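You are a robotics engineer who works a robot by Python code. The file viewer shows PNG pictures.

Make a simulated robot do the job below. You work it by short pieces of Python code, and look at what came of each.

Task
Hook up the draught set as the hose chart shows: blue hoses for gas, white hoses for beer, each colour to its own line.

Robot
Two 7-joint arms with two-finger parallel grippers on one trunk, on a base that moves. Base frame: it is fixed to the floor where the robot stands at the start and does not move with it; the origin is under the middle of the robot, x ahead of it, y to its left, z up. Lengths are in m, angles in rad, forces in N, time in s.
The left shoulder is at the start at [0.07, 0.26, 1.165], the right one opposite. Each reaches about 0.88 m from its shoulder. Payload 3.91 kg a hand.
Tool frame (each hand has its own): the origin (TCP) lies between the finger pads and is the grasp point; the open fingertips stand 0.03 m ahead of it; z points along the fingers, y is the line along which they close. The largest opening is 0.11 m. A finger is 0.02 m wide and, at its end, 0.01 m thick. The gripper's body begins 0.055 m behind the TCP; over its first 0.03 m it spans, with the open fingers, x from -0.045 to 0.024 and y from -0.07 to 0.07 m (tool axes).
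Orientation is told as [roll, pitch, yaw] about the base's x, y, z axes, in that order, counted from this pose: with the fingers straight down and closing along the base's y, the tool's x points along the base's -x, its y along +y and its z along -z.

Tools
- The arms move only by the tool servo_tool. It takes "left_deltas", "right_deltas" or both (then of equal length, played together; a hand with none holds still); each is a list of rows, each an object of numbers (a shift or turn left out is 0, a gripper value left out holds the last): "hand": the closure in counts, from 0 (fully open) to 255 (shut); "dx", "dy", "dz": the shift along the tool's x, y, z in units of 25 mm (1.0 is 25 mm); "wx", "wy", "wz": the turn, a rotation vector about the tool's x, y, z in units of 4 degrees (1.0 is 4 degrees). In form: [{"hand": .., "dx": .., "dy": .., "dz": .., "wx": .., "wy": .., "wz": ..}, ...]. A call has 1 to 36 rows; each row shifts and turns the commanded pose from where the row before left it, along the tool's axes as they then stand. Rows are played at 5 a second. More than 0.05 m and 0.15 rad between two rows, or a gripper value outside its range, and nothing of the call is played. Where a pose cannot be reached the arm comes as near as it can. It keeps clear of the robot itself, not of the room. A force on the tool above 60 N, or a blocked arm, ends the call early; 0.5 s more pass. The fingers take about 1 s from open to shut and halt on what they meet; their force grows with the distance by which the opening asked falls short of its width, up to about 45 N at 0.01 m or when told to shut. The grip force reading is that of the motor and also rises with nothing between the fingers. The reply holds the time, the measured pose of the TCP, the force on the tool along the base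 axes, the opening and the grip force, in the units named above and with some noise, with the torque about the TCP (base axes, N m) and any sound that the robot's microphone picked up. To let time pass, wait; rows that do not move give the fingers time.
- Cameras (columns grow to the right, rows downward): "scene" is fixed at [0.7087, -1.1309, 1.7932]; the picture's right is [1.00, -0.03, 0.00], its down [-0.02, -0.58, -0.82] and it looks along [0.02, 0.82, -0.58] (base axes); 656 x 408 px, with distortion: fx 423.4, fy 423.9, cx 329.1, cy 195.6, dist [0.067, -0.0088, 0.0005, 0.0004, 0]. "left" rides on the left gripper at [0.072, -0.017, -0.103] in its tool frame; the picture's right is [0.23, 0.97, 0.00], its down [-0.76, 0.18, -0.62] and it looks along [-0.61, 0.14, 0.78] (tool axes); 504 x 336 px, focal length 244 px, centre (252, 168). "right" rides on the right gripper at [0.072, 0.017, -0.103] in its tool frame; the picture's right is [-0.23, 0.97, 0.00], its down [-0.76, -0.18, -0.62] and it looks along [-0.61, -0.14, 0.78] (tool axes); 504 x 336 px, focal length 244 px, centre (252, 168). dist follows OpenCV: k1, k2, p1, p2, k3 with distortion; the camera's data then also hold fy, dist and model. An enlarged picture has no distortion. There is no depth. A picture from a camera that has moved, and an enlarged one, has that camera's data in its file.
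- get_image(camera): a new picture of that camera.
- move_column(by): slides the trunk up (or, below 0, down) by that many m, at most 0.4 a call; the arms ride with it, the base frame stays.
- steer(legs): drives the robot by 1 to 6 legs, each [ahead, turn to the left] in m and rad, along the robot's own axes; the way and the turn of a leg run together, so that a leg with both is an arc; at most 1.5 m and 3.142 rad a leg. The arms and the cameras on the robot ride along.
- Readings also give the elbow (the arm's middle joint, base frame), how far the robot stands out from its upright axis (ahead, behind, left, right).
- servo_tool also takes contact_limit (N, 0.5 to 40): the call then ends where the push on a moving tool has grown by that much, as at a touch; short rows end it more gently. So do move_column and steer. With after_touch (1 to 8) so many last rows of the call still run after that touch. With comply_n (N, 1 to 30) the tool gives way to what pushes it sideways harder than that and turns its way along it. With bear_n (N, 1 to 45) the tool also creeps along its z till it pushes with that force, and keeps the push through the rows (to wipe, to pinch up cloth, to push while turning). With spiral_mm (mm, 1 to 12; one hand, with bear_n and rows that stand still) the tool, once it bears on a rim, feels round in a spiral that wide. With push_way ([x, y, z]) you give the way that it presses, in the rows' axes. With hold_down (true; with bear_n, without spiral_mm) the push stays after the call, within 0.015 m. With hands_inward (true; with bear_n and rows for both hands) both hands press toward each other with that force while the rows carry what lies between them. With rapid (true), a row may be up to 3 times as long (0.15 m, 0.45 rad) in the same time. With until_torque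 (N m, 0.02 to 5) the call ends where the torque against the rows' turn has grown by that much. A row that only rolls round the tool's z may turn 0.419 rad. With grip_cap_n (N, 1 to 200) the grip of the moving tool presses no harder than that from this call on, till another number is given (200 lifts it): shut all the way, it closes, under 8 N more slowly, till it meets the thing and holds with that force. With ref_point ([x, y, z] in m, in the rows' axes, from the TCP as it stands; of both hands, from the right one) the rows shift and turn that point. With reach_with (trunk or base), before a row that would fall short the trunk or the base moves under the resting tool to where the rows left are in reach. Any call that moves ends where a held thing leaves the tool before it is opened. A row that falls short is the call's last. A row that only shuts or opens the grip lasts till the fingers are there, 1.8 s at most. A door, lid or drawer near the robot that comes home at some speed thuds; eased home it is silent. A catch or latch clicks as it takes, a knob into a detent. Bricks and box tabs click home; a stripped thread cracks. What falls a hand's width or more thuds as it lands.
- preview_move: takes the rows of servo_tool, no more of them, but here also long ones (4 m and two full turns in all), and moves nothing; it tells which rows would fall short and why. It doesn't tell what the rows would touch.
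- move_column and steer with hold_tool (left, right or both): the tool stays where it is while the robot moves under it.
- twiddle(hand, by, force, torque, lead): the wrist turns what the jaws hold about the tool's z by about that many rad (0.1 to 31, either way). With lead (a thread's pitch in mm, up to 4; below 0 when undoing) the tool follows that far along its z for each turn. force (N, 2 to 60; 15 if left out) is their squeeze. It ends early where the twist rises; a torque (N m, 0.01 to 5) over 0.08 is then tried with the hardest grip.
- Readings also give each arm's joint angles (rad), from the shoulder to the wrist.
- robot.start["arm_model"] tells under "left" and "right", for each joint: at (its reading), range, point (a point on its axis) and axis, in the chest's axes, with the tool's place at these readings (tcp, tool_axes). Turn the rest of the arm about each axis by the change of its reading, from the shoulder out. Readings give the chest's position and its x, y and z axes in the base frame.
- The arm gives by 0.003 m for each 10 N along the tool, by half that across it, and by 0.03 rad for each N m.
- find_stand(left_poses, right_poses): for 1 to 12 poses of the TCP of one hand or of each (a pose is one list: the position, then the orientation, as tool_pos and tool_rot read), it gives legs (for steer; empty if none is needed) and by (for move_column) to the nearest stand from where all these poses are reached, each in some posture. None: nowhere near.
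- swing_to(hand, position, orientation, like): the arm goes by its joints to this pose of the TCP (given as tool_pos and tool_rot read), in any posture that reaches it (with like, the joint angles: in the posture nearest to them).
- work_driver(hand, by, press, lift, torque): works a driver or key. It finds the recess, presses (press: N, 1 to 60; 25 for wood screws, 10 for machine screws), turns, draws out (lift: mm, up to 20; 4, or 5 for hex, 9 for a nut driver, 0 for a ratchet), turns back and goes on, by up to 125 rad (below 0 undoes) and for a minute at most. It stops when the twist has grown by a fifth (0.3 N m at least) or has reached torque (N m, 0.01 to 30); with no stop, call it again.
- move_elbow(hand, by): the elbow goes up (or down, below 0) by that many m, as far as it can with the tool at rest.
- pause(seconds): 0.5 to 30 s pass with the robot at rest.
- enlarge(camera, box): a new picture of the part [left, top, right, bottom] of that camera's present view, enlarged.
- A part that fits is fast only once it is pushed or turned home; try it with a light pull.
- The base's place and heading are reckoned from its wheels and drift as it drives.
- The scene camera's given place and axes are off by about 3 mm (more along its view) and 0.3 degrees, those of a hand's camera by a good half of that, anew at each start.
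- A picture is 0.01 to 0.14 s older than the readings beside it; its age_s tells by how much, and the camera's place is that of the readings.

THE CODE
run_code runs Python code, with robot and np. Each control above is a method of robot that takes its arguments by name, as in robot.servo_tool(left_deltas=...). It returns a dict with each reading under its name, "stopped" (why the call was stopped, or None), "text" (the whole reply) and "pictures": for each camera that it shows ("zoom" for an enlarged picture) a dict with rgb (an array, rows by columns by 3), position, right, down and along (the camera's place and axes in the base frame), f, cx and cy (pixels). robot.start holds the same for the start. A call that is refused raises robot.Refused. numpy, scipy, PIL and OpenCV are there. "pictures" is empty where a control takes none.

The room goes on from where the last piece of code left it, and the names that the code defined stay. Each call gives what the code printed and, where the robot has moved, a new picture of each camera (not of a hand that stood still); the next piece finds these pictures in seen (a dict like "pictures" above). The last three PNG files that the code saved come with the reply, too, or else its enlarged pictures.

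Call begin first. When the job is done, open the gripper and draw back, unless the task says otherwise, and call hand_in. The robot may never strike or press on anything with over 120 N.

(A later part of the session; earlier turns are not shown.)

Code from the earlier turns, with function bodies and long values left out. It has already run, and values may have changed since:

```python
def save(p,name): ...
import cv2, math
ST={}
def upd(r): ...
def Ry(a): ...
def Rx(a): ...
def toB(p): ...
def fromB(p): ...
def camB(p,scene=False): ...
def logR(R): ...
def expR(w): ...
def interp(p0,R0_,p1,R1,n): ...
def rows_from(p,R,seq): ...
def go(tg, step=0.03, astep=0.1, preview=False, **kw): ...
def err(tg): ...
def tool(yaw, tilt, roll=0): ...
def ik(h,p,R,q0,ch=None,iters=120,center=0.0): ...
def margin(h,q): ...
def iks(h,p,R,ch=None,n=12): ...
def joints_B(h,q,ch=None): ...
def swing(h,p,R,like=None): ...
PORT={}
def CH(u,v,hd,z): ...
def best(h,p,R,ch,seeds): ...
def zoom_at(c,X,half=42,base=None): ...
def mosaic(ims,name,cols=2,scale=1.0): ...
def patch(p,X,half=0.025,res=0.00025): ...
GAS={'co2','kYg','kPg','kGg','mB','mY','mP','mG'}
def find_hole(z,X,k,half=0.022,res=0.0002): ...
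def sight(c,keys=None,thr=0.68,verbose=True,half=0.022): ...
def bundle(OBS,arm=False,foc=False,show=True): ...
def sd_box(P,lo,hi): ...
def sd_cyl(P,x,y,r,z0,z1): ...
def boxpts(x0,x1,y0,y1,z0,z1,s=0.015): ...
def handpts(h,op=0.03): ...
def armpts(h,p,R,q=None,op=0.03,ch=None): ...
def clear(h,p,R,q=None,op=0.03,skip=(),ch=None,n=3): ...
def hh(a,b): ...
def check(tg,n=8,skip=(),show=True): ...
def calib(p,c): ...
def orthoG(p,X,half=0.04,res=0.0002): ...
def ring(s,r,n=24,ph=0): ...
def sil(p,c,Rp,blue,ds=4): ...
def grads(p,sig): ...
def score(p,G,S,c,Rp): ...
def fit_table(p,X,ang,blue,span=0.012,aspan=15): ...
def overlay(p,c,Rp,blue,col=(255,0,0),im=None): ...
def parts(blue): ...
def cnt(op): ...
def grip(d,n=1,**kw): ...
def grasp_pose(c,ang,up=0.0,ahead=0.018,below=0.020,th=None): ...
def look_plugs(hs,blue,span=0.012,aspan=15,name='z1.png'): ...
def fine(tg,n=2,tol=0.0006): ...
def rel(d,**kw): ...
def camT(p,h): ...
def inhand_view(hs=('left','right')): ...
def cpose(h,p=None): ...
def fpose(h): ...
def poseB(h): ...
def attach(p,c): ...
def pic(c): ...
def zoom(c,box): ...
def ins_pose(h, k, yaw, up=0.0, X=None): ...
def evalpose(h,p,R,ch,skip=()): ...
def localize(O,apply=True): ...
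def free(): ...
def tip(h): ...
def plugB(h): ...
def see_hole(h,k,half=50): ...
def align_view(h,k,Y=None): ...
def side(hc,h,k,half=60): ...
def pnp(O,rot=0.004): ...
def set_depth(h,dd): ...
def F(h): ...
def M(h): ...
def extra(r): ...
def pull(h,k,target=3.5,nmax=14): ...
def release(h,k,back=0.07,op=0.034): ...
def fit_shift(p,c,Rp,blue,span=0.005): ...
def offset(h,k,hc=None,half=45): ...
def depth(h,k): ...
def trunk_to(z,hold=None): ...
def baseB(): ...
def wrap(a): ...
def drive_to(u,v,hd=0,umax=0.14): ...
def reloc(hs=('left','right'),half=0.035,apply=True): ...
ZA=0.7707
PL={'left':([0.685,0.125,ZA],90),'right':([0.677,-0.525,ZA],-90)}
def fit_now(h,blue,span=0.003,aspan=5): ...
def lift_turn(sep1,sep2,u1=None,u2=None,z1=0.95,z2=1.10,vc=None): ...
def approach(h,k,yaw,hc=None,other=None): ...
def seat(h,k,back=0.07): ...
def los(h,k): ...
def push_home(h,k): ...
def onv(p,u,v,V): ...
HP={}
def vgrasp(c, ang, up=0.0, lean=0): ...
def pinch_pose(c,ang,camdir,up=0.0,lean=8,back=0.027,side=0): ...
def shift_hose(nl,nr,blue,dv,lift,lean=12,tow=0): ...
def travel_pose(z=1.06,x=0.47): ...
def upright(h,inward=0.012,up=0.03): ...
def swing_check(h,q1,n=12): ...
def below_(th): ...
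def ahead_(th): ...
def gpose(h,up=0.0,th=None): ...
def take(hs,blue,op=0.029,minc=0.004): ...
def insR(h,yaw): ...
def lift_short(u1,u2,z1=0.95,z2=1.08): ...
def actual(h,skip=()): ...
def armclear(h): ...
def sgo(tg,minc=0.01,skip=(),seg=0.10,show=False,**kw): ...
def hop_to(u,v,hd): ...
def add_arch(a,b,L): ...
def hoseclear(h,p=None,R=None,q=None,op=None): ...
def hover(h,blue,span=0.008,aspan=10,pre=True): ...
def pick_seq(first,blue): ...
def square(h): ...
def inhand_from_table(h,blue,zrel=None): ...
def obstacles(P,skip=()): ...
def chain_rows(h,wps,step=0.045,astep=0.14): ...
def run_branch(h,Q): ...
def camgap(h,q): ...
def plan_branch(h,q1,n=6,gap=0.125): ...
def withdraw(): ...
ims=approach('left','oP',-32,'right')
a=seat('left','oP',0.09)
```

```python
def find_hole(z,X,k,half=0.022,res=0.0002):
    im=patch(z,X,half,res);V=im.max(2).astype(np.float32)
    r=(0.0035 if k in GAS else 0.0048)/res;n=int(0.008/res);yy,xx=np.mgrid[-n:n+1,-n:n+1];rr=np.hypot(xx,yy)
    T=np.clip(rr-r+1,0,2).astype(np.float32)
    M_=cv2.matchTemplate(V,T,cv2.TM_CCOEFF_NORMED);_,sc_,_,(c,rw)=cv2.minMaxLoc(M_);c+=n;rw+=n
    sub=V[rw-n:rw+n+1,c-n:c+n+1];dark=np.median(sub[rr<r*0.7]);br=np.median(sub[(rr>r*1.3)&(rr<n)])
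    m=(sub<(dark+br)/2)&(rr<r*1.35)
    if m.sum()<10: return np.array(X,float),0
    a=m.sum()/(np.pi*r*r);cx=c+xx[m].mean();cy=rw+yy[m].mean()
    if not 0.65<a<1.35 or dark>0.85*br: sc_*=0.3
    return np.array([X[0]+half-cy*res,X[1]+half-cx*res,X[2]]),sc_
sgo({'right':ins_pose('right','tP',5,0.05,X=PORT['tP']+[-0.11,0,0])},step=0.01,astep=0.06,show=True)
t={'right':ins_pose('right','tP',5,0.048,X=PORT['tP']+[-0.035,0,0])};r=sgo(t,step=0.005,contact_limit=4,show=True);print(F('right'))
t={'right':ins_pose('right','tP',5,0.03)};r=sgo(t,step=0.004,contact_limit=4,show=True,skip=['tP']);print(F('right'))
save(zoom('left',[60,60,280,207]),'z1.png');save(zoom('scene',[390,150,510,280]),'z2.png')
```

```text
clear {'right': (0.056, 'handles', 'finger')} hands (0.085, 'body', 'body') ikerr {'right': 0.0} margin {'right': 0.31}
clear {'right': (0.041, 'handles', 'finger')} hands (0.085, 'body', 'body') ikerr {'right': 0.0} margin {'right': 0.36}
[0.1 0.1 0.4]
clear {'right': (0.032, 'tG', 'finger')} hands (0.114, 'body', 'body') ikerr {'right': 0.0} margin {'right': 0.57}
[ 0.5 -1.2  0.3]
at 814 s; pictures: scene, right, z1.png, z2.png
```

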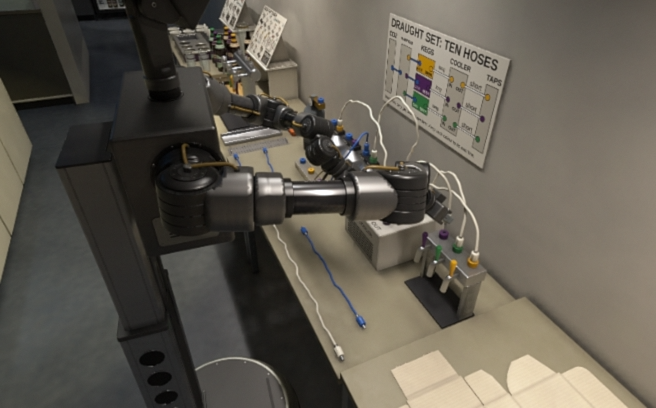

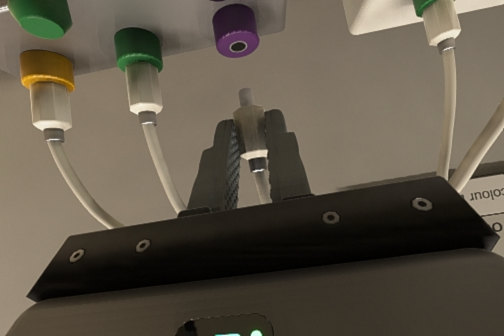

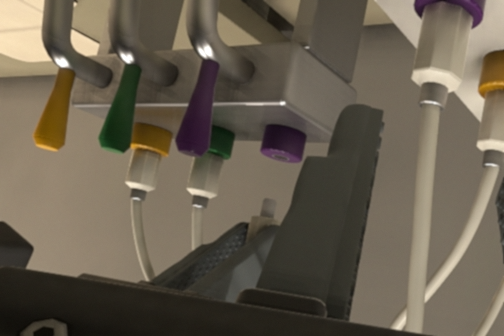

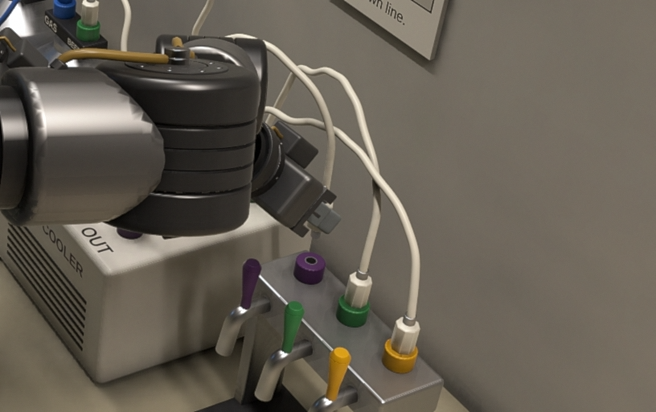

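```python
p,R=poseB('left');sgo({'left':(p+[0,0,0.045],R)},show=True);grip({'left':0.07})
ims=approach('right','tP',5,'left');print(F('right'),armclear('right'),actual('right',['tP']))
a=seat('right','tP',0.09);add_arch('oP','tP',0.41)
mosaic(ims+[a],'z1.png',cols=3,scale=0.7)
```

```text
clear {'left': (0.053, 'oP', 'finger')} hands (0.114, 'body', 'wrist') ikerr {'left': 0.0} margin {'left': 0.34}
right tP own lat -0.3 dep -0.1 (s 0.86, hole-map [-0.4 -0.2]); side 5.9 (plug shift [-1.9  1.2  1.5] s 0.08, hole s 0.39) [side unused] -> offset [-0.1 -0.3] height 25.4
right tP own lat -0.3 dep 1.2 (s 0.73, hole-map [-1.  -0.3]); side 4.0 (plug shift [-2.7 -1.9  2.7] s 0.08, hole s 0.10) [side unused] -> offset [ 1.2 -0.4] height 7.8
[ 0.1 -0.5 -1.1] (0.178, 'handles', 'j5') [(0.026, 'tG', 'finger'), (0.037, 'handles', 'finger'), (0.046, 'taps', 'finger')]
STOPPED stopped in row 13 (right hand): the force on the tool changed by as much as was asked; the commanded pose now lies on the row's line, as far along as the tool got
touch at -6.8 [ 2.3 -0.1 -3.7]
push [(-6.6, 0.0), (-8.0, 3.0), (-8.1, 6.0), (-8.4, 7.2), (-9.4, 11.3), (-8.9, 11.2), (-12.4, 9.6)] heard snap F [1.1 0.3 9.6]
pull (depth mm, Fz) [(-11.8, 3.6), (-12.7, -1.6), (-12.8, -3.1)] mean F [ 0.7 -1.8 -4.2]
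released; F [0.4 0.1 0.8] op 0.0337
F [ 0.1  0.1 -0.4]
at 836 s; pictures: scene, right, left, z1.png
```

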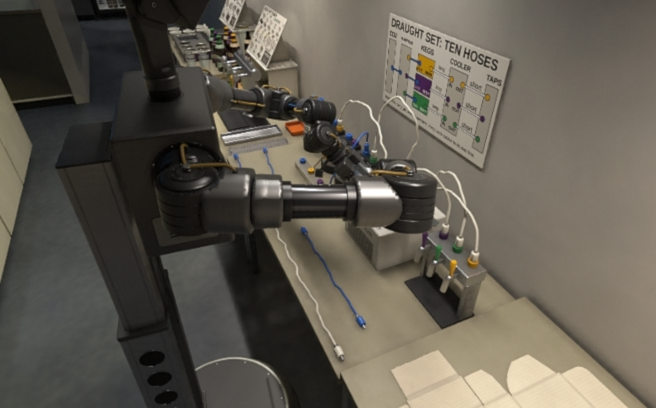

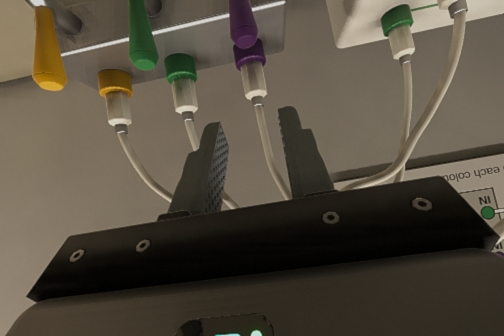

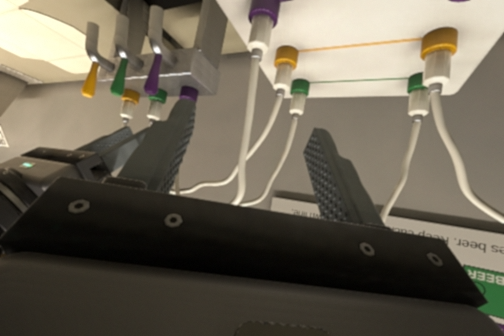

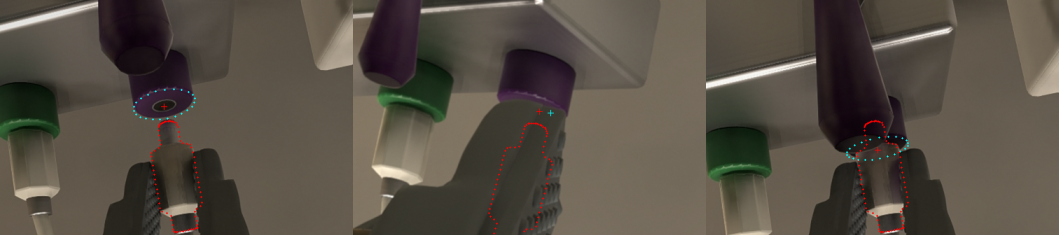

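```python
rel({'right':[-0.13,-0.02,0.02],'left':[-0.05,0.04,0.0]},step=0.012,contact_limit=5)
grip({'left':0.034});withdraw()
hop_to(0.11,-0.35,0)
save(zoom('scene',[330,130,520,320]),'z2.png')
reloc()
PL['left']=(np.array([0.547,-0.027,ZA]),90);PL['right']=HP['H6R']
sgo({'left':([0.55,-0.03,0.93],tool(-90,-5)),'right':([0.55,-0.67,0.93],tool(90,-5))})
hover('left',0,0.012,10);hover('right',0)
take(['left','right'],0)
```

```text
clear {'left': (0.164, 'oP', 'finger'), 'right': (0.169, 'handles', 'finger')} hands (0.172, 'body', 'body') ikerr {'left': 0.0, 'right': 0.035} margin {'left': 0.25, 'right': 0.02}
Traceback (most recent call last):
  File "code113", line 3, in <module>
    grip({'left':0.034});withdraw()
                         ~~~~~~~~^^
  File "code102", line 5, in withdraw
    sgo({'left':(o+Q_@[0.48,0.22,1.11],Q_@tool(-45,35)),'right':(o+Q_@[0.48,-0.22,1.11],Q_@tool(45,35))})
    ~~~^^^^^^^^^^^^^^^^^^^^^^^^^^^^^^^^^^^^^^^^^^^^^^^^^^^^^^^^^^^^^^^^^^^^^^^^^^^^^^^^^^^^^^^^^^^^^^^^^^
  File "code78", line 11, in sgo
    check(tg,skip=skip);raise RuntimeError('not played: clearance %.3f; %s'%(c,pv))
                        ^^^^^^^^^^^^^^^^^^^^^^^^^^^^^^^^^^^^^^^^^^^^^^^^^^^^^^^^^^^
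RuntimeError: not played: clearance 0.164; right hand would fall short: row 7 (row 7: joint 6 at its end (1 is at the shoulder); short by 0.019 m and 0.087 rad; another posture of the arm reaches the last pose; with reach_with the robot looks for a place from which the rows are in reach)
at 846 s; pictures: scene, right, left
```

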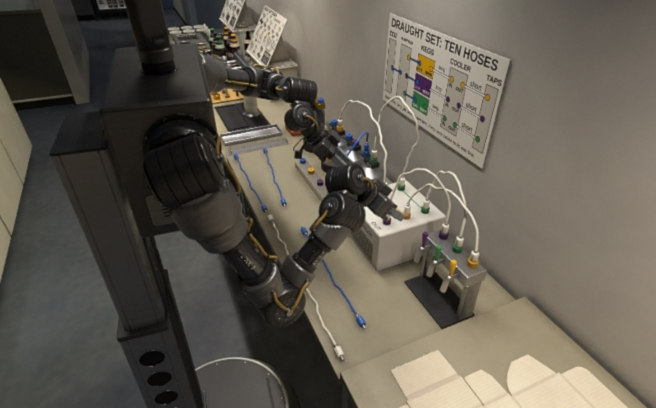

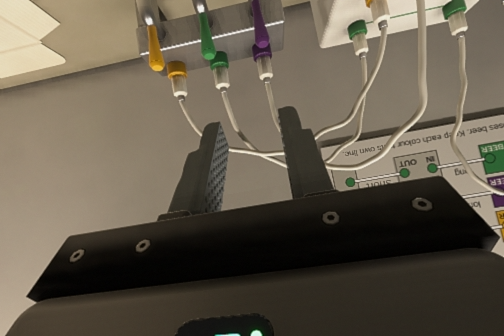

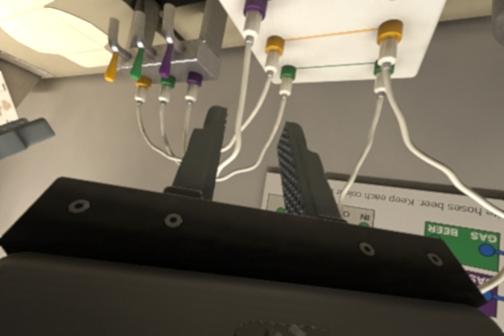

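```python
print(ST['right_joint angles'],poseB('right')[0],poseB('left')[0])
upd(robot.steer(legs=[[-0.13,0]]))
hop_to(0.11,-0.35,0);p,R=poseB('right');print(p,poseB('left')[0])
sgo({'left':([0.60,-0.10,1.09],tool(-45,35))})
sgo({'right':([0.62,-0.56,1.10],tool(15,80))});print(ST['right_joint angles'])
sgo({'right':([0.62,-0.60,1.09],tool(50,70))});print(ST['right_joint angles'])
sgo({'right':([0.60,-0.62,1.09],tool(45,35))});print(ST['right_joint angles'])
save(zoom('scene',[330,130,520,320]),'z2.png')
reloc()
```

```text
[0.274, -0.014, -0.272, 2.15, -0.623, -1.611, 0.73] [ 0.7298 -0.577   1.1372] [ 0.7216 -0.305   1.1348]
drove [[0.0, 1.23], [0.06, 0.0], [0.0, -1.15]] None [ 0.1061 -0.347   0.4649]
[ 0.6432 -0.454   1.1374] [ 0.6054 -0.1841  1.1355]
[0.265, 0.757, -1.134, 2.124, 0.784, -0.557, 0.419]
[0.595, 1.121, -1.203, 1.939, -0.023, 0.01, 0.991]
[0.995, 1.068, -1.244, 2.093, -0.89, -0.38, 1.541]
left iP(-2.6,2.3)
right kYg(-10.9,-5.4) mB(-7.5,2.1) mY(-6.4,3.3) iP(-1.2,4.9)
localize shift mm [ 5.3 -2.6 -0.1] deg -0.49 res mm [0.1 1.4 0.2 0.4 0.9]
at 863 s; pictures: scene, right, left, z2.png
```

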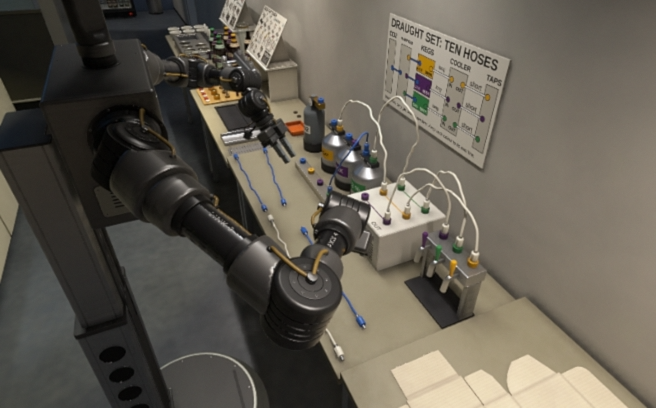

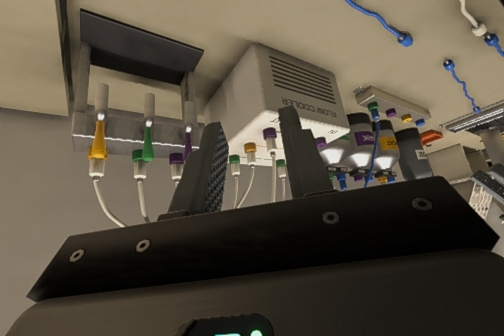

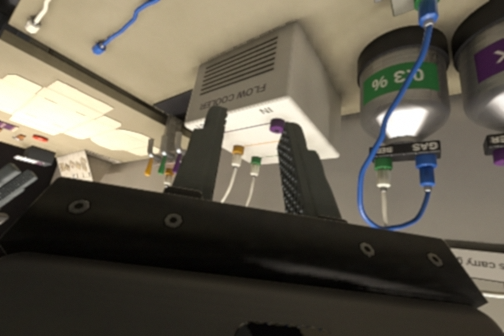

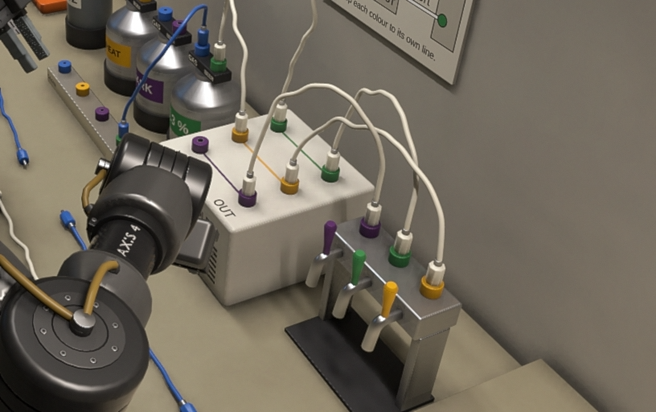

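```python
PL['left']=(np.array([0.547,-0.027,ZA]),90);PL['right']=HP['H6R']
sgo({'left':([0.55,-0.03,0.93],tool(-90,-5)),'right':([0.55,-0.67,0.93],tool(90,-5))})
hover('left',0,0.012,10);hover('right',0)
take(['left','right'],0)
```

```text
left theta 45 hover fit [ 0.5473 -0.027   0.7707] 90.1 0.56
right theta 45 hover fit [ 0.5454 -0.6722  0.7707] -90.0 0.58
STOPPED stopped in row 11 (left hand): the force on the tool changed by as much as was asked; the commanded pose now lies on the row's line, as far along as the tool got
left touch z off mm -2.4 plug [ 0.5469 -0.0277  0.7707] 89.7 scores 0.56 0.57 lateral [ 0.3 -0.6] ang err 0.3
left in hand [-0.0007  0.0006  0.028 ] [0.7073 0.0081 0.7069] 0.42
opening 0.0179 45.1
STOPPED stopped in row 11 (right hand): the force on the tool changed by as much as was asked; the commanded pose now lies on the row's line, as far along as the tool got
right touch z off mm -2.1 plug [ 0.5465 -0.6725  0.7707] -90.1 scores 0.6 0.61 lateral [-0.  0.] ang err 0.2
right in hand [-0.0015 -0.      0.0272] [ 0.7096 -0.0054  0.7046] 0.44
opening 0.0177 45.6
at 883 s; pictures: scene, right, left, z1.png
```

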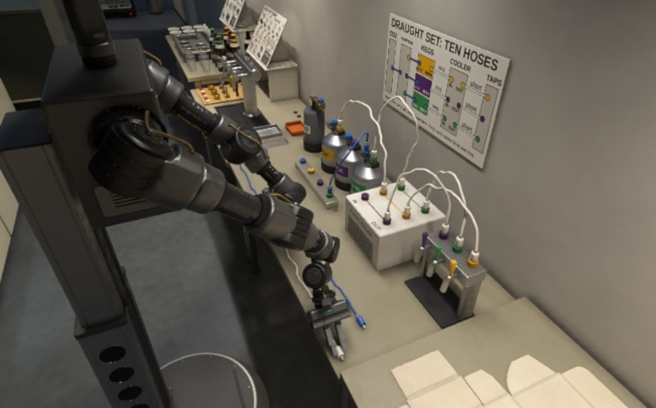

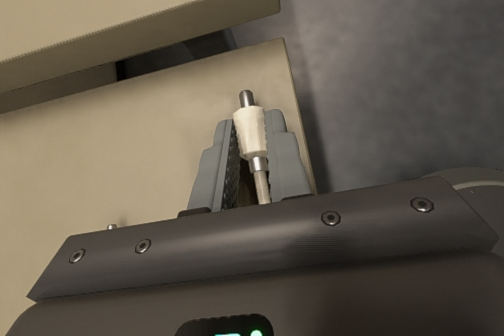

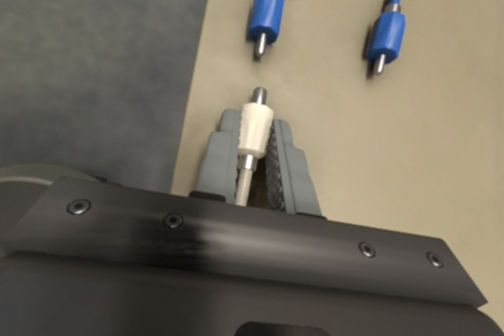

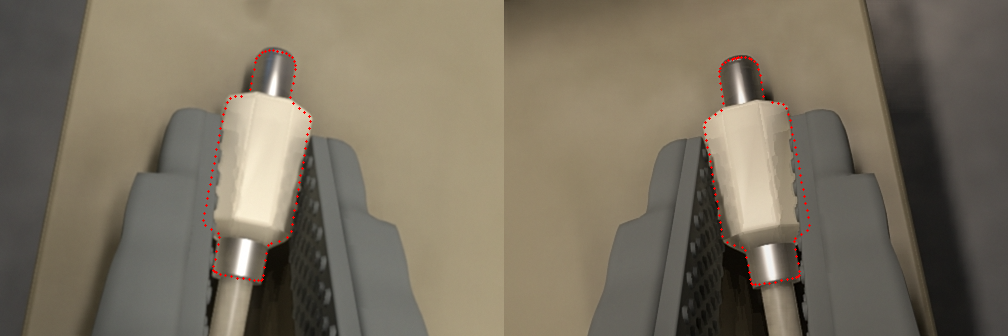

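```python
lift_turn(0.58,0.50,0.55,0.58)
b=baseB();sgo({'left':([0.58,b[1]+0.175,1.10],insR('left',-42)),'right':([0.58,b[1]-0.175,1.10],insR('right',42))},step=0.012,astep=0.06)
hop_to(0.14,-0.12,0);upd(robot.steer(legs=[[0.10,0]]));print(baseB(),poseB('left')[0],poseB('right')[0])
sgo({'left':([0.76,0.13,1.10],insR('left',-35)),'right':([0.73,-0.21,1.08],insR('right',35))},step=0.012,astep=0.06)
trunk_to(1.37,'both');reloc();print(hoseclear('left'),hoseclear('right'),ST['left_joint angles'],ST['right_joint angles'])
mosaic(inhand_view(),'z1.png',scale=0.6);save(zoom('scene',[260,50,490,250]),'z2.png')
```

```text
drove [[0.0, 1.43], [0.23, 0.0], [0.0, -1.43]] None [ 0.1379 -0.1272  0.4888]
[ 0.2416 -0.1275  1.0045] [0.711  0.061  1.0996] [ 0.7147 -0.2888  1.0993]
left kYg(-2.4,-0.9) kPg(-0.5,-0.7) kPb(-0.5,-0.8) iP(0.5,-2.9)
right kYg(-2.0,-3.0) kPg(1.0,2.2) kPb(1.1,1.5) iP(2.3,0.3)
localize shift mm [ 0.7  0.6 -0.3] deg -0.13 res mm [0.8 0.1 0.3 0.6 1.  0.5 0.4 1.4]
[(0.135, 'kGg-mG', 'finger'), (0.152, 'kYb-iY', 'finger')] [(0.152, 'kYb-iY', 'finger'), (0.162, 'oP-tP', 'body')] [1.368, 1.059, -1.655, 2.176, -0.613, -0.497, 1.745] [1.403, 0.583, -1.758, 2.243, -0.834, -0.908, 2.265]
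at 911 s; pictures: scene, right, left, z1.png, z2.png
```

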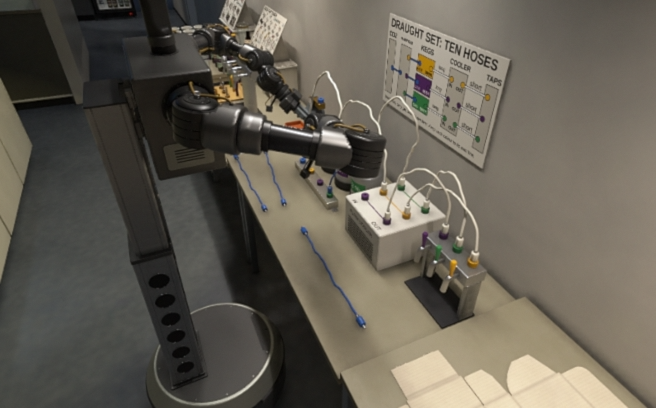

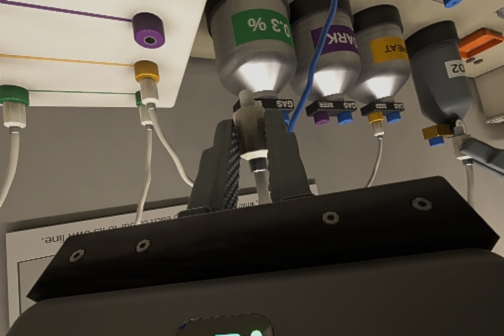

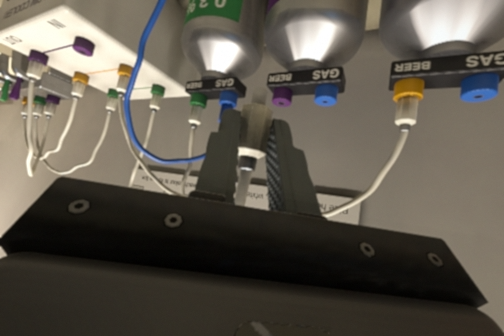

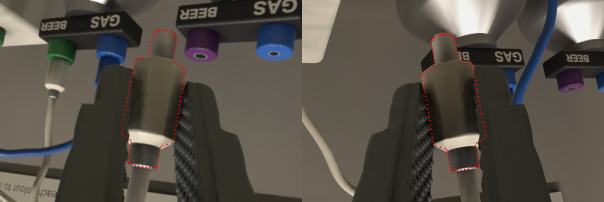

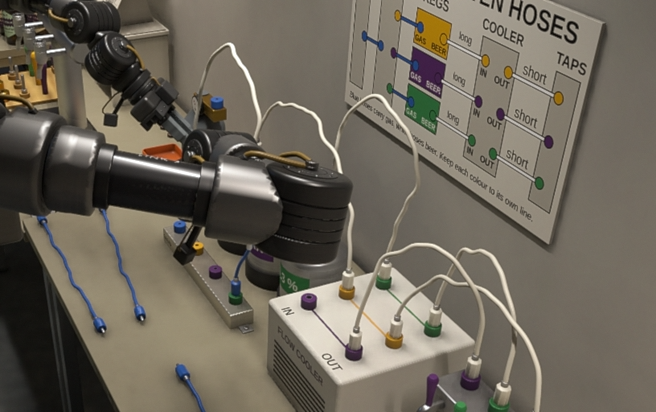

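```python
sgo({'left':ins_pose('left','kPb',-22,0.04,X=PORT['kPb']+[-0.07,0.015,0]),'right':([0.78,-0.22,1.06],insR('right',22))},step=0.012,astep=0.06,show=True)
print(hoseclear('left',*ins_pose('left','kPb',-22,0.025),None,0.02))
sgo({'left':ins_pose('left','kPb',-22,0.032)},step=0.006,contact_limit=4,skip=['kPb'])
ims=approach('left','kPb',-22,'right');print(F('left'),F('right'),hoseclear('left'))
a=seat('left','kPb',0.09)
mosaic(ims+[a],'z1.png',cols=3,scale=0.7)
```

```text
clear {'left': (0.082, 'kPg', 'finger'), 'right': (0.099, 'iP', 'finger')} hands (0.2, 'body', 'body') ikerr {'left': 0.0, 'right': 0.0} margin {'left': 0.38, 'right': 0.29}
[(0.002, 'kYb-iY', 'body'), (0.03, 'kGg-mG', 'body')]
left kPb own lat -1.1 dep 1.0 (s 0.82, hole-map [-0.8  1.6]); side 0.9 (plug shift [ 0.9 -0.5 -0.9] s 0.21, hole s 0.53) [side unused] -> offset [ 0.7 -1.3] height 25.4
left kPb own lat -0.6 dep -0.5 (s 0.81, hole-map [-0.5  1.6]); side -1.0 (plug shift [ 0.8 -0.9 -1. ] s 0.22, hole s 0.12) [side unused] -> offset [-0.7 -0.4] height 8.1
[-1.   0.1 -1.6] [-0.1 -0.2 -1.3] [(0.002, 'kYb-iY', 'body'), (0.028, 'kGg-mG', 'body')]
touch at -6.3 [2.4 0.1 4.8]
push [(-6.4, 5.4), (-6.7, 9.1), (-7.0, 11.4), (-11.3, 9.0)] heard snap F [2.2 0.8 9. ]
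pull (depth mm, Fz) [(-12.7, 2.3), (-12.5, 0.3), (-12.0, -2.4), (-12.7, -4.9)] mean F [ 0.3 -1.7 -7. ]
released; F [-0.5 -0.5  0.1] op 0.0337
F [-0.2  0.5 -0.1]
at 936 s; pictures: scene, right, left, z1.png
```

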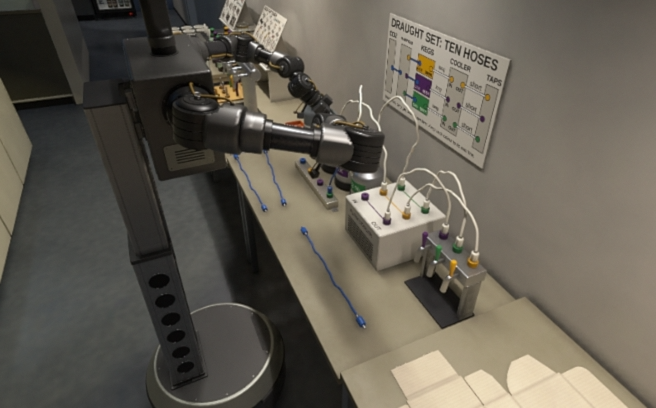

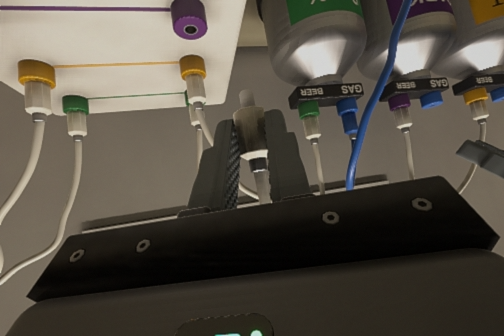

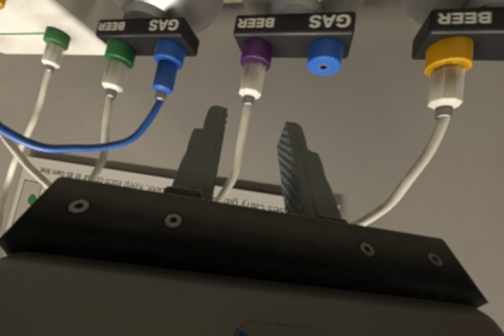

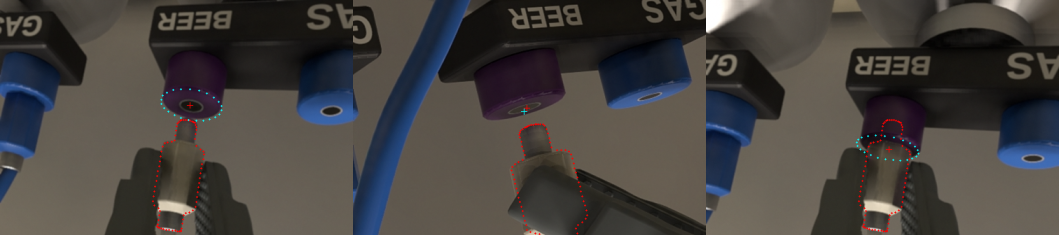

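```python
rel({'left':[-0.12,0.03,0]},step=0.012,contact_limit=5);sgo({'left':([0.72,0.06,1.06],tool(-42,42))},show=True);print(hoseclear('left'))
print(hoseclear('right',*ins_pose('right','iP',18,-0.01),None,0.03))
sgo({'right':ins_pose('right','iP',18,0.06)},step=0.01,astep=0.06)
ims=approach('right','iP',18,'left');print(F('right'),hoseclear('right'),armclear('right'))
a=seat('right','iP',0.09);add_arch('kPb','iP',0.6)
mosaic(ims+[a],'z1.png',cols=3,scale=0.7)
```

```text
clear {'left': (0.166, 'kPb', 'finger')} hands (0.184, 'body', 'body') ikerr {'left': 0.0} margin {'left': 0.28}
[(0.101, 'kGg-mG', 'finger'), (0.176, 'kYb-iY', 'body')]
[(0.063, 'kYb-iY', 'finger'), (0.073, 'oP-tP', 'body')]
right iP own lat 1.3 dep -4.4 (s 0.78, hole-map [2.2 0.7]); side 1.2 (plug shift [ 0.  -0.1  1. ] s 0.22, hole s 0.72) -> offset [-2.4  1. ] height 25.5
right iP own lat -1.1 dep -1.0 (s 0.56, hole-map [0.8 0.4]); side -0.5 (plug shift [-1.6  0.5 -0.8] s 0.36, hole s 0.62) -> offset [ 0.8 -0.9] height 7.9
[-0.5 -0.1 -1. ] [(0.061, 'kYb-iY', 'finger'), (0.075, 'oP-tP', 'body')] (0.16, 'oP', 'j5')
STOPPED stopped in row 12 (right hand): the force on the tool changed by as much as was asked; the commanded pose now lies on the row's line, as far along as the tool got
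touch at -6.0 [-1.3  1.  -2.4]
push [(-6.5, 2.3), (-7.0, 6.8), (-7.1, 9.9), (-8.8, 12.3), (-11.9, 9.4)] heard snap F [-2.4 -0.5  9.4]
pull (depth mm, Fz) [(-11.1, 3.8), (-11.4, -3.4)] mean F [ 0.1  3.2 -2.4]
released; F [ 1.  0. -1.] op 0.0337
F [ 0.5 -0.4 -0.2]
at 963 s; pictures: scene, right, left, z1.png
```

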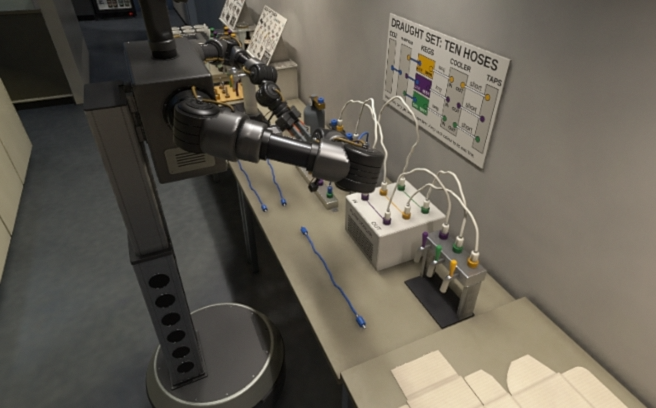

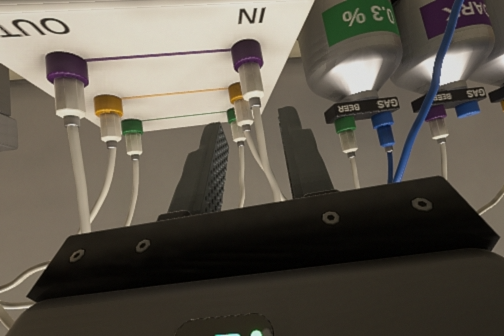

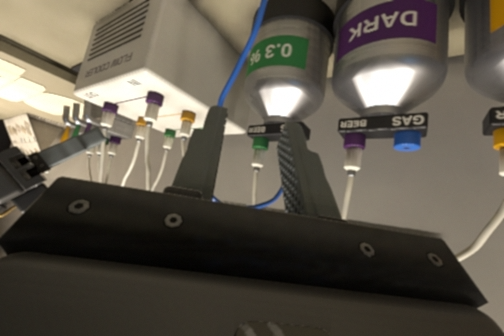

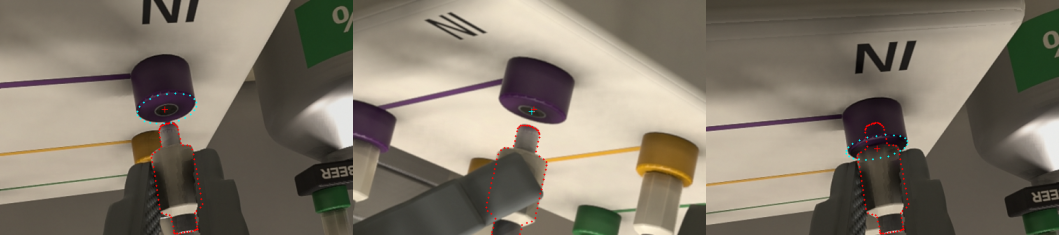

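```python
sgo({'right':([0.73,-0.30,1.04],tool(40,45))},step=0.015,contact_limit=5)
trunk_to(1.43);upd(robot.steer(legs=[[-0.11,0]]))
b=baseB();sgo({'left':([b[0]+0.48,b[1]+0.22,1.10],tool(-45,35)),'right':([b[0]+0.48,b[1]-0.22,1.10],tool(45,35))})
drive_to(0.185,-0.37)
save(zoom('scene',[280,70,500,250]),'z2.png')
reloc();print(baseB())
PL['left']=HP['H9L'];PL['right']=HP['H9R']
sgo({'left':([0.63,-0.11,0.95],tool(-90,10)),'right':([0.63,-0.61,0.95],tool(90,0))})
pick_seq('right',1)
```

```text
drove [[0.0, -1.53], [0.25, 0.0], [0.0, 1.52], [0.04, 0.0]] None [ 0.1833 -0.3705  0.1887]
left 
right kYg(-8.3,-5.8) mB(-3.9,4.9) mY(-2.9,6.5) mP(-2.0,6.3)
localize shift mm [ 2.7 -6.9  0.5] deg -0.31 res mm [1.8 0.3 0.4 0.4]
[ 0.1825 -0.3739 -0.1234]
right theta 45 hover fit [ 0.6482 -0.6027  0.7707] -89.0 0.58
STOPPED stopped in row 11 (right hand): the force on the tool changed by as much as was asked; the commanded pose now lies on the row's line, as far along as the tool got
right touch z off mm -1.8 plug [ 0.6496 -0.6026  0.7707] -89.0 scores 0.59 0.59 lateral [-0.2 -0.5] ang err 0.1
right in hand [-0.0014 -0.0001  0.0278] [ 0.708  -0.0047  0.7062] 0.46
opening 0.0178 45.2
left theta 45 hover fit [ 0.6408 -0.1554  0.7707] 91.7 0.52
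STOPPED stopped in row 11 (left hand): the force on the tool changed by as much as was asked; the commanded pose now lies on the row's line, as far along as the tool got
left touch z off mm -2.2 plug [ 0.6411 -0.155   0.7707] 91.5 scores 0.52 0.55 lateral [ 0.8 -1.2] ang err 0.2
left in hand [-0.0011  0.0006  0.0278] [ 0.7076 -0.0013  0.7066] 0.43
opening 0.0178 45.3
at 1017 s; pictures: scene, right, left, z2.png, z1.png
```

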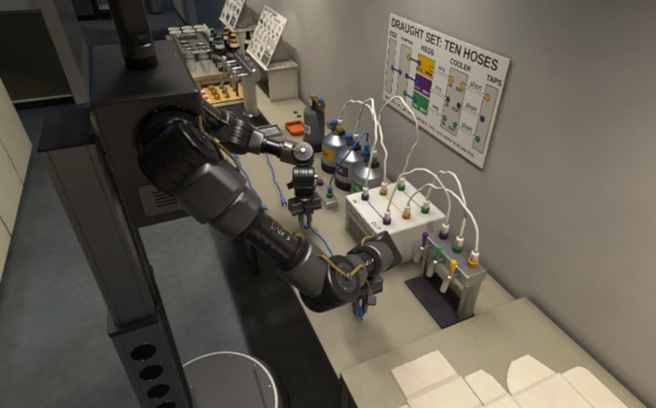

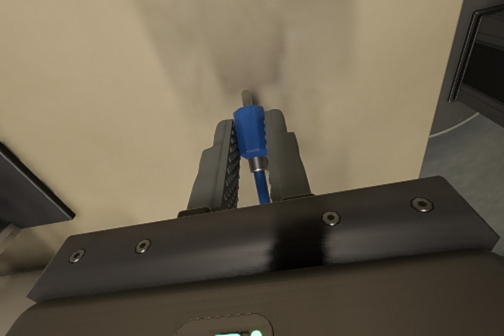

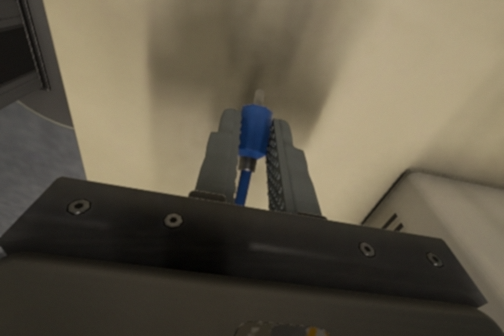

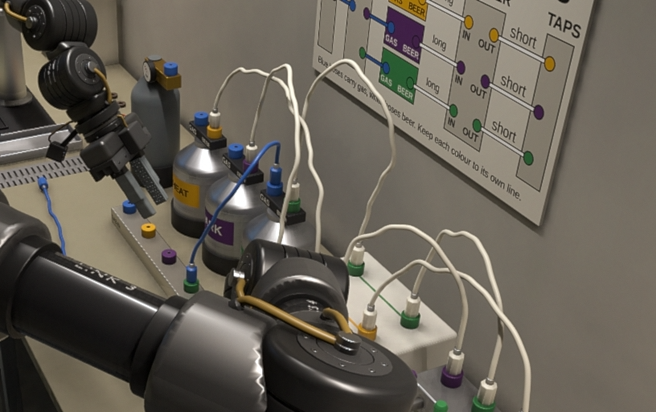

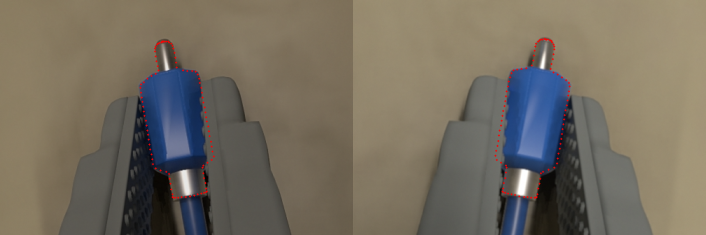

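```python
lift_short(0.63,0.66,0.93,1.09);print(ST['left_joint angles'],ST['right_joint angles'])
for u,v,hd in((0.25,0.12,0),(0.25,0.18,0),(0.25,0.24,0),(0.25,0.22,-8)):
    ch=CH(u,v,hd,1.35);print(u,v,hd,[evalpose('left',*ins_pose('left','kPg',y,-0.013),ch,['kPg'])[:2] for y in(-10,-25)],[evalpose('right',*ins_pose('right','mP',y,-0.013),ch,['mP'])[:2] for y in(5,18)])
for y in(0,-10,-20,-30): print(y,hoseclear('left',*ins_pose('left','kPg',y,-0.013),None,0.034),hoseclear('left',*ins_pose('left','kPg',y,0.025),None,0.034))
for y in(5,15,25): print(y,hoseclear('right',*ins_pose('right','mP',y,-0.013),None,0.034),clear('right',*ins_pose('right','mP',y,-0.013),None,0.034,['mP'],n=2))
```

```text
[0.871, 0.824, -1.182, 2.169, -0.808, -0.607, 1.497] [0.831, 0.852, -1.131, 2.18, -0.819, -0.59, 1.48]
0.25 0.12 0 [(0.53, (0.025, 'kPb', 'finger')), (0.63, (0.015, 'kYb', 'body'))] [(0.67, (0.022, 'man', 'finger')), (0.74, (0.022, 'man', 'finger'))]
0.25 0.18 0 [(0.39, (0.025, 'kPb', 'finger')), (0.48, (0.015, 'kYb', 'body'))] [(0.81, (0.022, 'man', 'finger')), (0.86, (0.022, 'man', 'finger'))]
0.25 0.24 0 [(0.24, (0.025, 'kPb', 'finger')), (0.33, (0.015, 'kYb', 'body'))] [(0.82, (0.022, 'man', 'finger')), (0.81, (0.022, 'man', 'finger'))]
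0.25 0.22 -8 [(0.47, (0.025, 'kPb', 'finger')), (0.57, (0.015, 'kYb', 'body'))] [(0.76, (0.022, 'man', 'finger')), (0.82, (0.022, 'man', 'finger'))]
0 [(0.021, 'kYb-iY', 'body'), (0.023, 'kPb-iP', 'body')] [(0.017, 'kYb-iY', 'body'), (0.021, 'kPb-iP', 'body')]
-10 [(0.01, 'kYb-iY', 'body'), (0.032, 'kPb-iP', 'finger')] [(0.016, 'kYb-iY', 'body'), (0.03, 'kPb-iP', 'finger')]
-20 [(0.003, 'kYb-iY', 'body'), (0.033, 'kPb-iP', 'finger')] [(0.013, 'kYb-iY', 'body'), (0.03, 'kPb-iP', 'finger')]
-30 [(0.002, 'kYb-iY', 'body'), (0.035, 'kPb-iP', 'finger')] [(0.009, 'kYb-iY', 'body'), (0.031, 'kPb-iP', 'finger')]
5 [(0.035, 'kGg-mG', 'body'), (0.201, 'kPb-iP', 'body')] [(0.022, 'man', 'finger'), (0.043, 'mG', 'body')]
15 [(0.025, 'kGg-mG', 'body'), (0.194, 'kPb-iP', 'body')] [(0.022, 'man', 'finger'), (0.032, 'mG', 'body')]
25 [(0.019, 'kGg-mG', 'body'), (0.183, 'kPb-iP', 'body')] [(0.019, 'mG', 'body'), (0.022, 'man', 'finger')]
at 1025 s; pictures: scene, right, left
```

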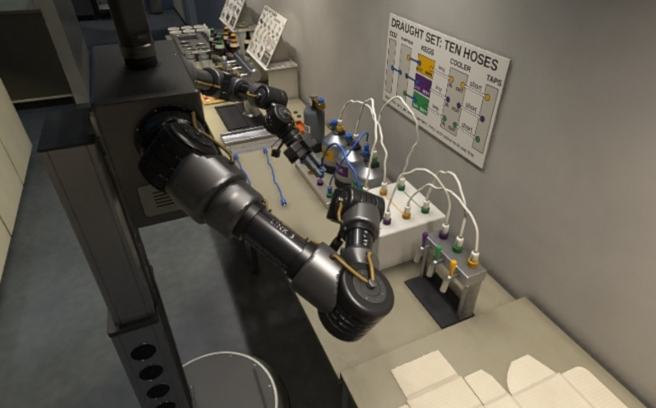

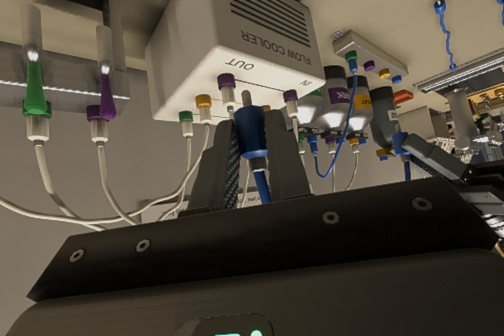

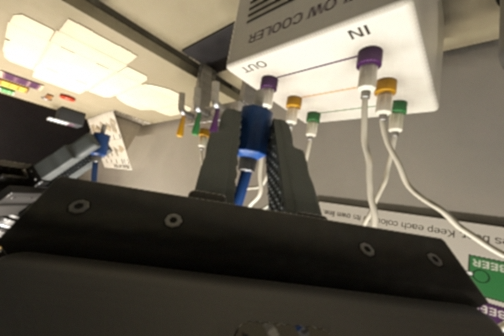

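```python
drive_to(0.14,0.13);print(poseB('left')[0],poseB('right')[0]);reloc()
sgo({'left':([0.66,0.22,1.08],insR('left',-35)),'right':([0.63,-0.06,1.06],insR('right',35))},step=0.012,astep=0.06)
upd(robot.steer(legs=[[0.10,0]]));print(baseB(),hoseclear('right'))
sgo({'left':ins_pose('left','kPg',-13,0.04,X=PORT['kPg']+[-0.08,0.02,0]),'right':([0.725,-0.065,1.05],insR('right',25))},step=0.012,astep=0.06,show=True)
trunk_to(1.37,'both');reloc();print(hoseclear('left'),hoseclear('right'),F('left'),F('right'))
mosaic(inhand_view(),'z1.png',scale=0.6);save(zoom('scene',[260,50,490,250]),'z2.png')
```

```text
drove [[0.0, -1.57], [-0.5, 0.0], [0.0, 1.56]] None [ 0.147   0.1292 -1.2693]
[0.6273 0.253  1.0913] [ 0.6174 -0.0448  1.0925]
left kYg(0.9,-3.1) kPg(4.5,-5.1) mP(3.1,-5.0)
right kPg(3.0,-1.9) mB(2.4,-1.9) mY(2.5,-1.5) mP(2.3,-2.3)
localize shift mm [-1.4  3.1 -0.8] deg -0.01 res mm [0.9 0.4 1.  0.3 0.2 0.6 0.3]
[ 0.2444  0.1206 -1.8486] [(0.081, 'kGg-mG', 'finger'), (0.115, 'kPb-iP', 'body')]
clear {'left': (0.072, 'kYb', 'finger'), 'right': (0.158, 'cooler', 'finger')} hands (0.125, 'body', 'body') ikerr {'left': 0.0, 'right': 0.0} margin {'left': 0.47, 'right': 0.35}
left kYg(-0.5,-2.5) kPg(1.2,-1.7)
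right kYg(-2.9,-6.3) kPg(1.6,-0.7)
localize shift mm [-0.9  1.7  0.3] deg 0.02 res mm [0.4 0.4 0.8 0.7]
[(0.073, 'kYb-iY', 'finger'), (0.095, 'kPb-iP', 'finger')] [(0.082, 'kGg-mG', 'finger'), (0.127, 'kPb-iP', 'body')] [-0.8  0.8 -0.1] [-0.4 -0.4 -0.2]
at 1046 s; pictures: scene, right, left, z1.png, z2.png
```

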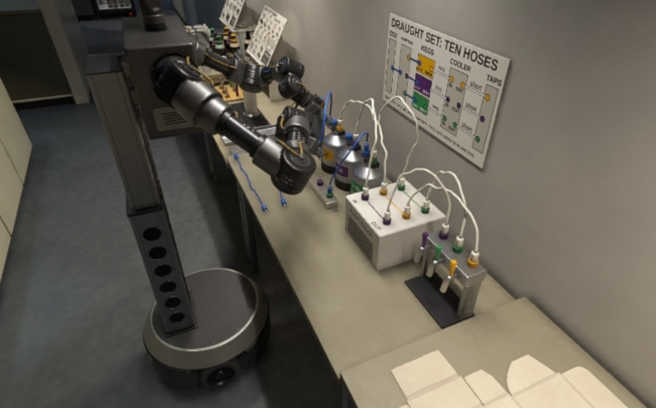

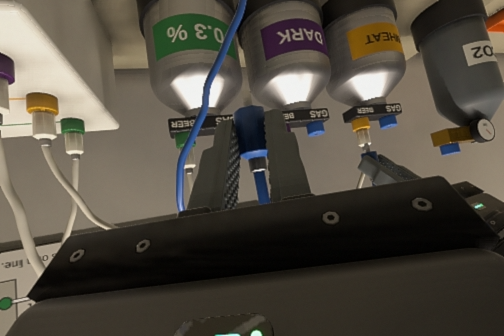

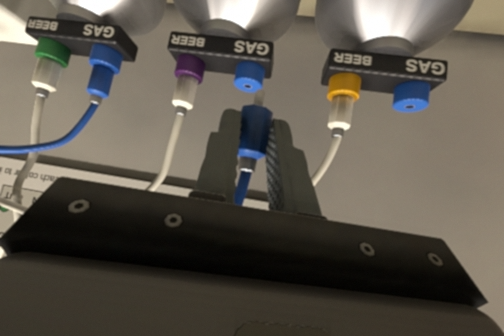

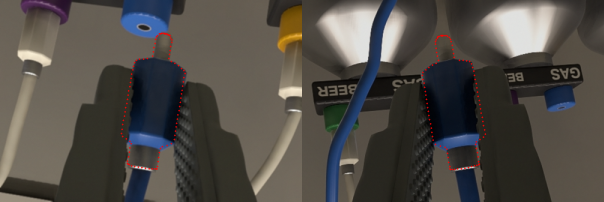

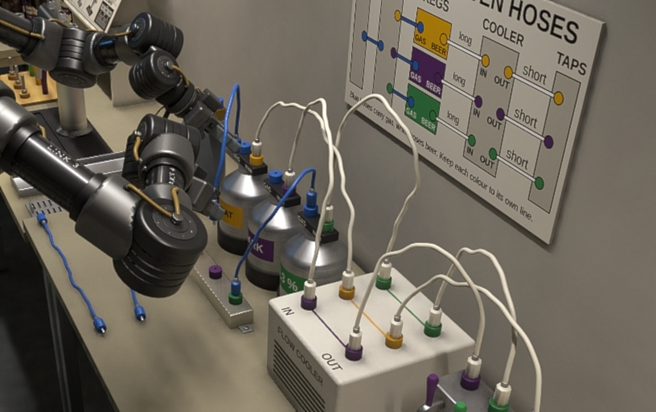

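```python
sgo({'left':ins_pose('left','kPg',-13,0.03),'right':([0.745,-0.05,1.055],insR('right',22))},step=0.006,contact_limit=4,skip=['kPg'],show=True)
ims=approach('left','kPg',-13,'scene');print(F('left'),F('right'),hoseclear('left'))
a=seat('left','kPg',0.07)
mosaic([ims[0],ims[1][40:376,80:584],a],'z1.png',cols=3,scale=0.7);save(zoom('scene',[280,70,420,210]),'z2.png')
```

```text
clear {'left': (0.025, 'kPb', 'finger'), 'right': (0.159, 'mG', 'finger')} hands (0.124, 'body', 'body') ikerr {'left': 0.0, 'right': 0.0} margin {'left': 0.21, 'right': 0.26}
left kPg own lat -0.3 dep 0.7 (s 0.94, hole-map [ 0.6 -0.2]); side 2.2 (plug shift [ 0.7 -0.6  0.1] s 0.37, hole s 0.91) -> offset [ 2.  -0.5] height 26.2
left kPg own lat 0.9 dep -1.0 (s 0.87, hole-map [ 0.2 -0. ]); side -0.7 (plug shift [0.6 0.  0.4] s 0.37, hole s 0.84) -> offset [-0.4  0.9] height 6.7
[-0.6 -0.2 -0.9] [ 0.3 -0.  -0.7] [(0.012, 'kYb-iY', 'body'), (0.036, 'kPb-iP', 'finger')]
touch at -7.6 [ 0.9 -1.9  5.1]
push [(-7.1, 7.0), (-7.6, 8.4), (-8.3, 13.3), (-12.3, 9.5)] heard snap F [0.5 0.1 9.5]
pull (depth mm, Fz) [(-12.2, 3.8), (-12.5, -0.8), (-12.4, -3.3)] mean F [-1.7 -1.2 -5.3]
released; F [ 0.  -0.2  0.6] op 0.0337
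F [-1.1 -0.4 -0.1]
at 1066 s; pictures: scene, right, left, z1.png, z2.png
```

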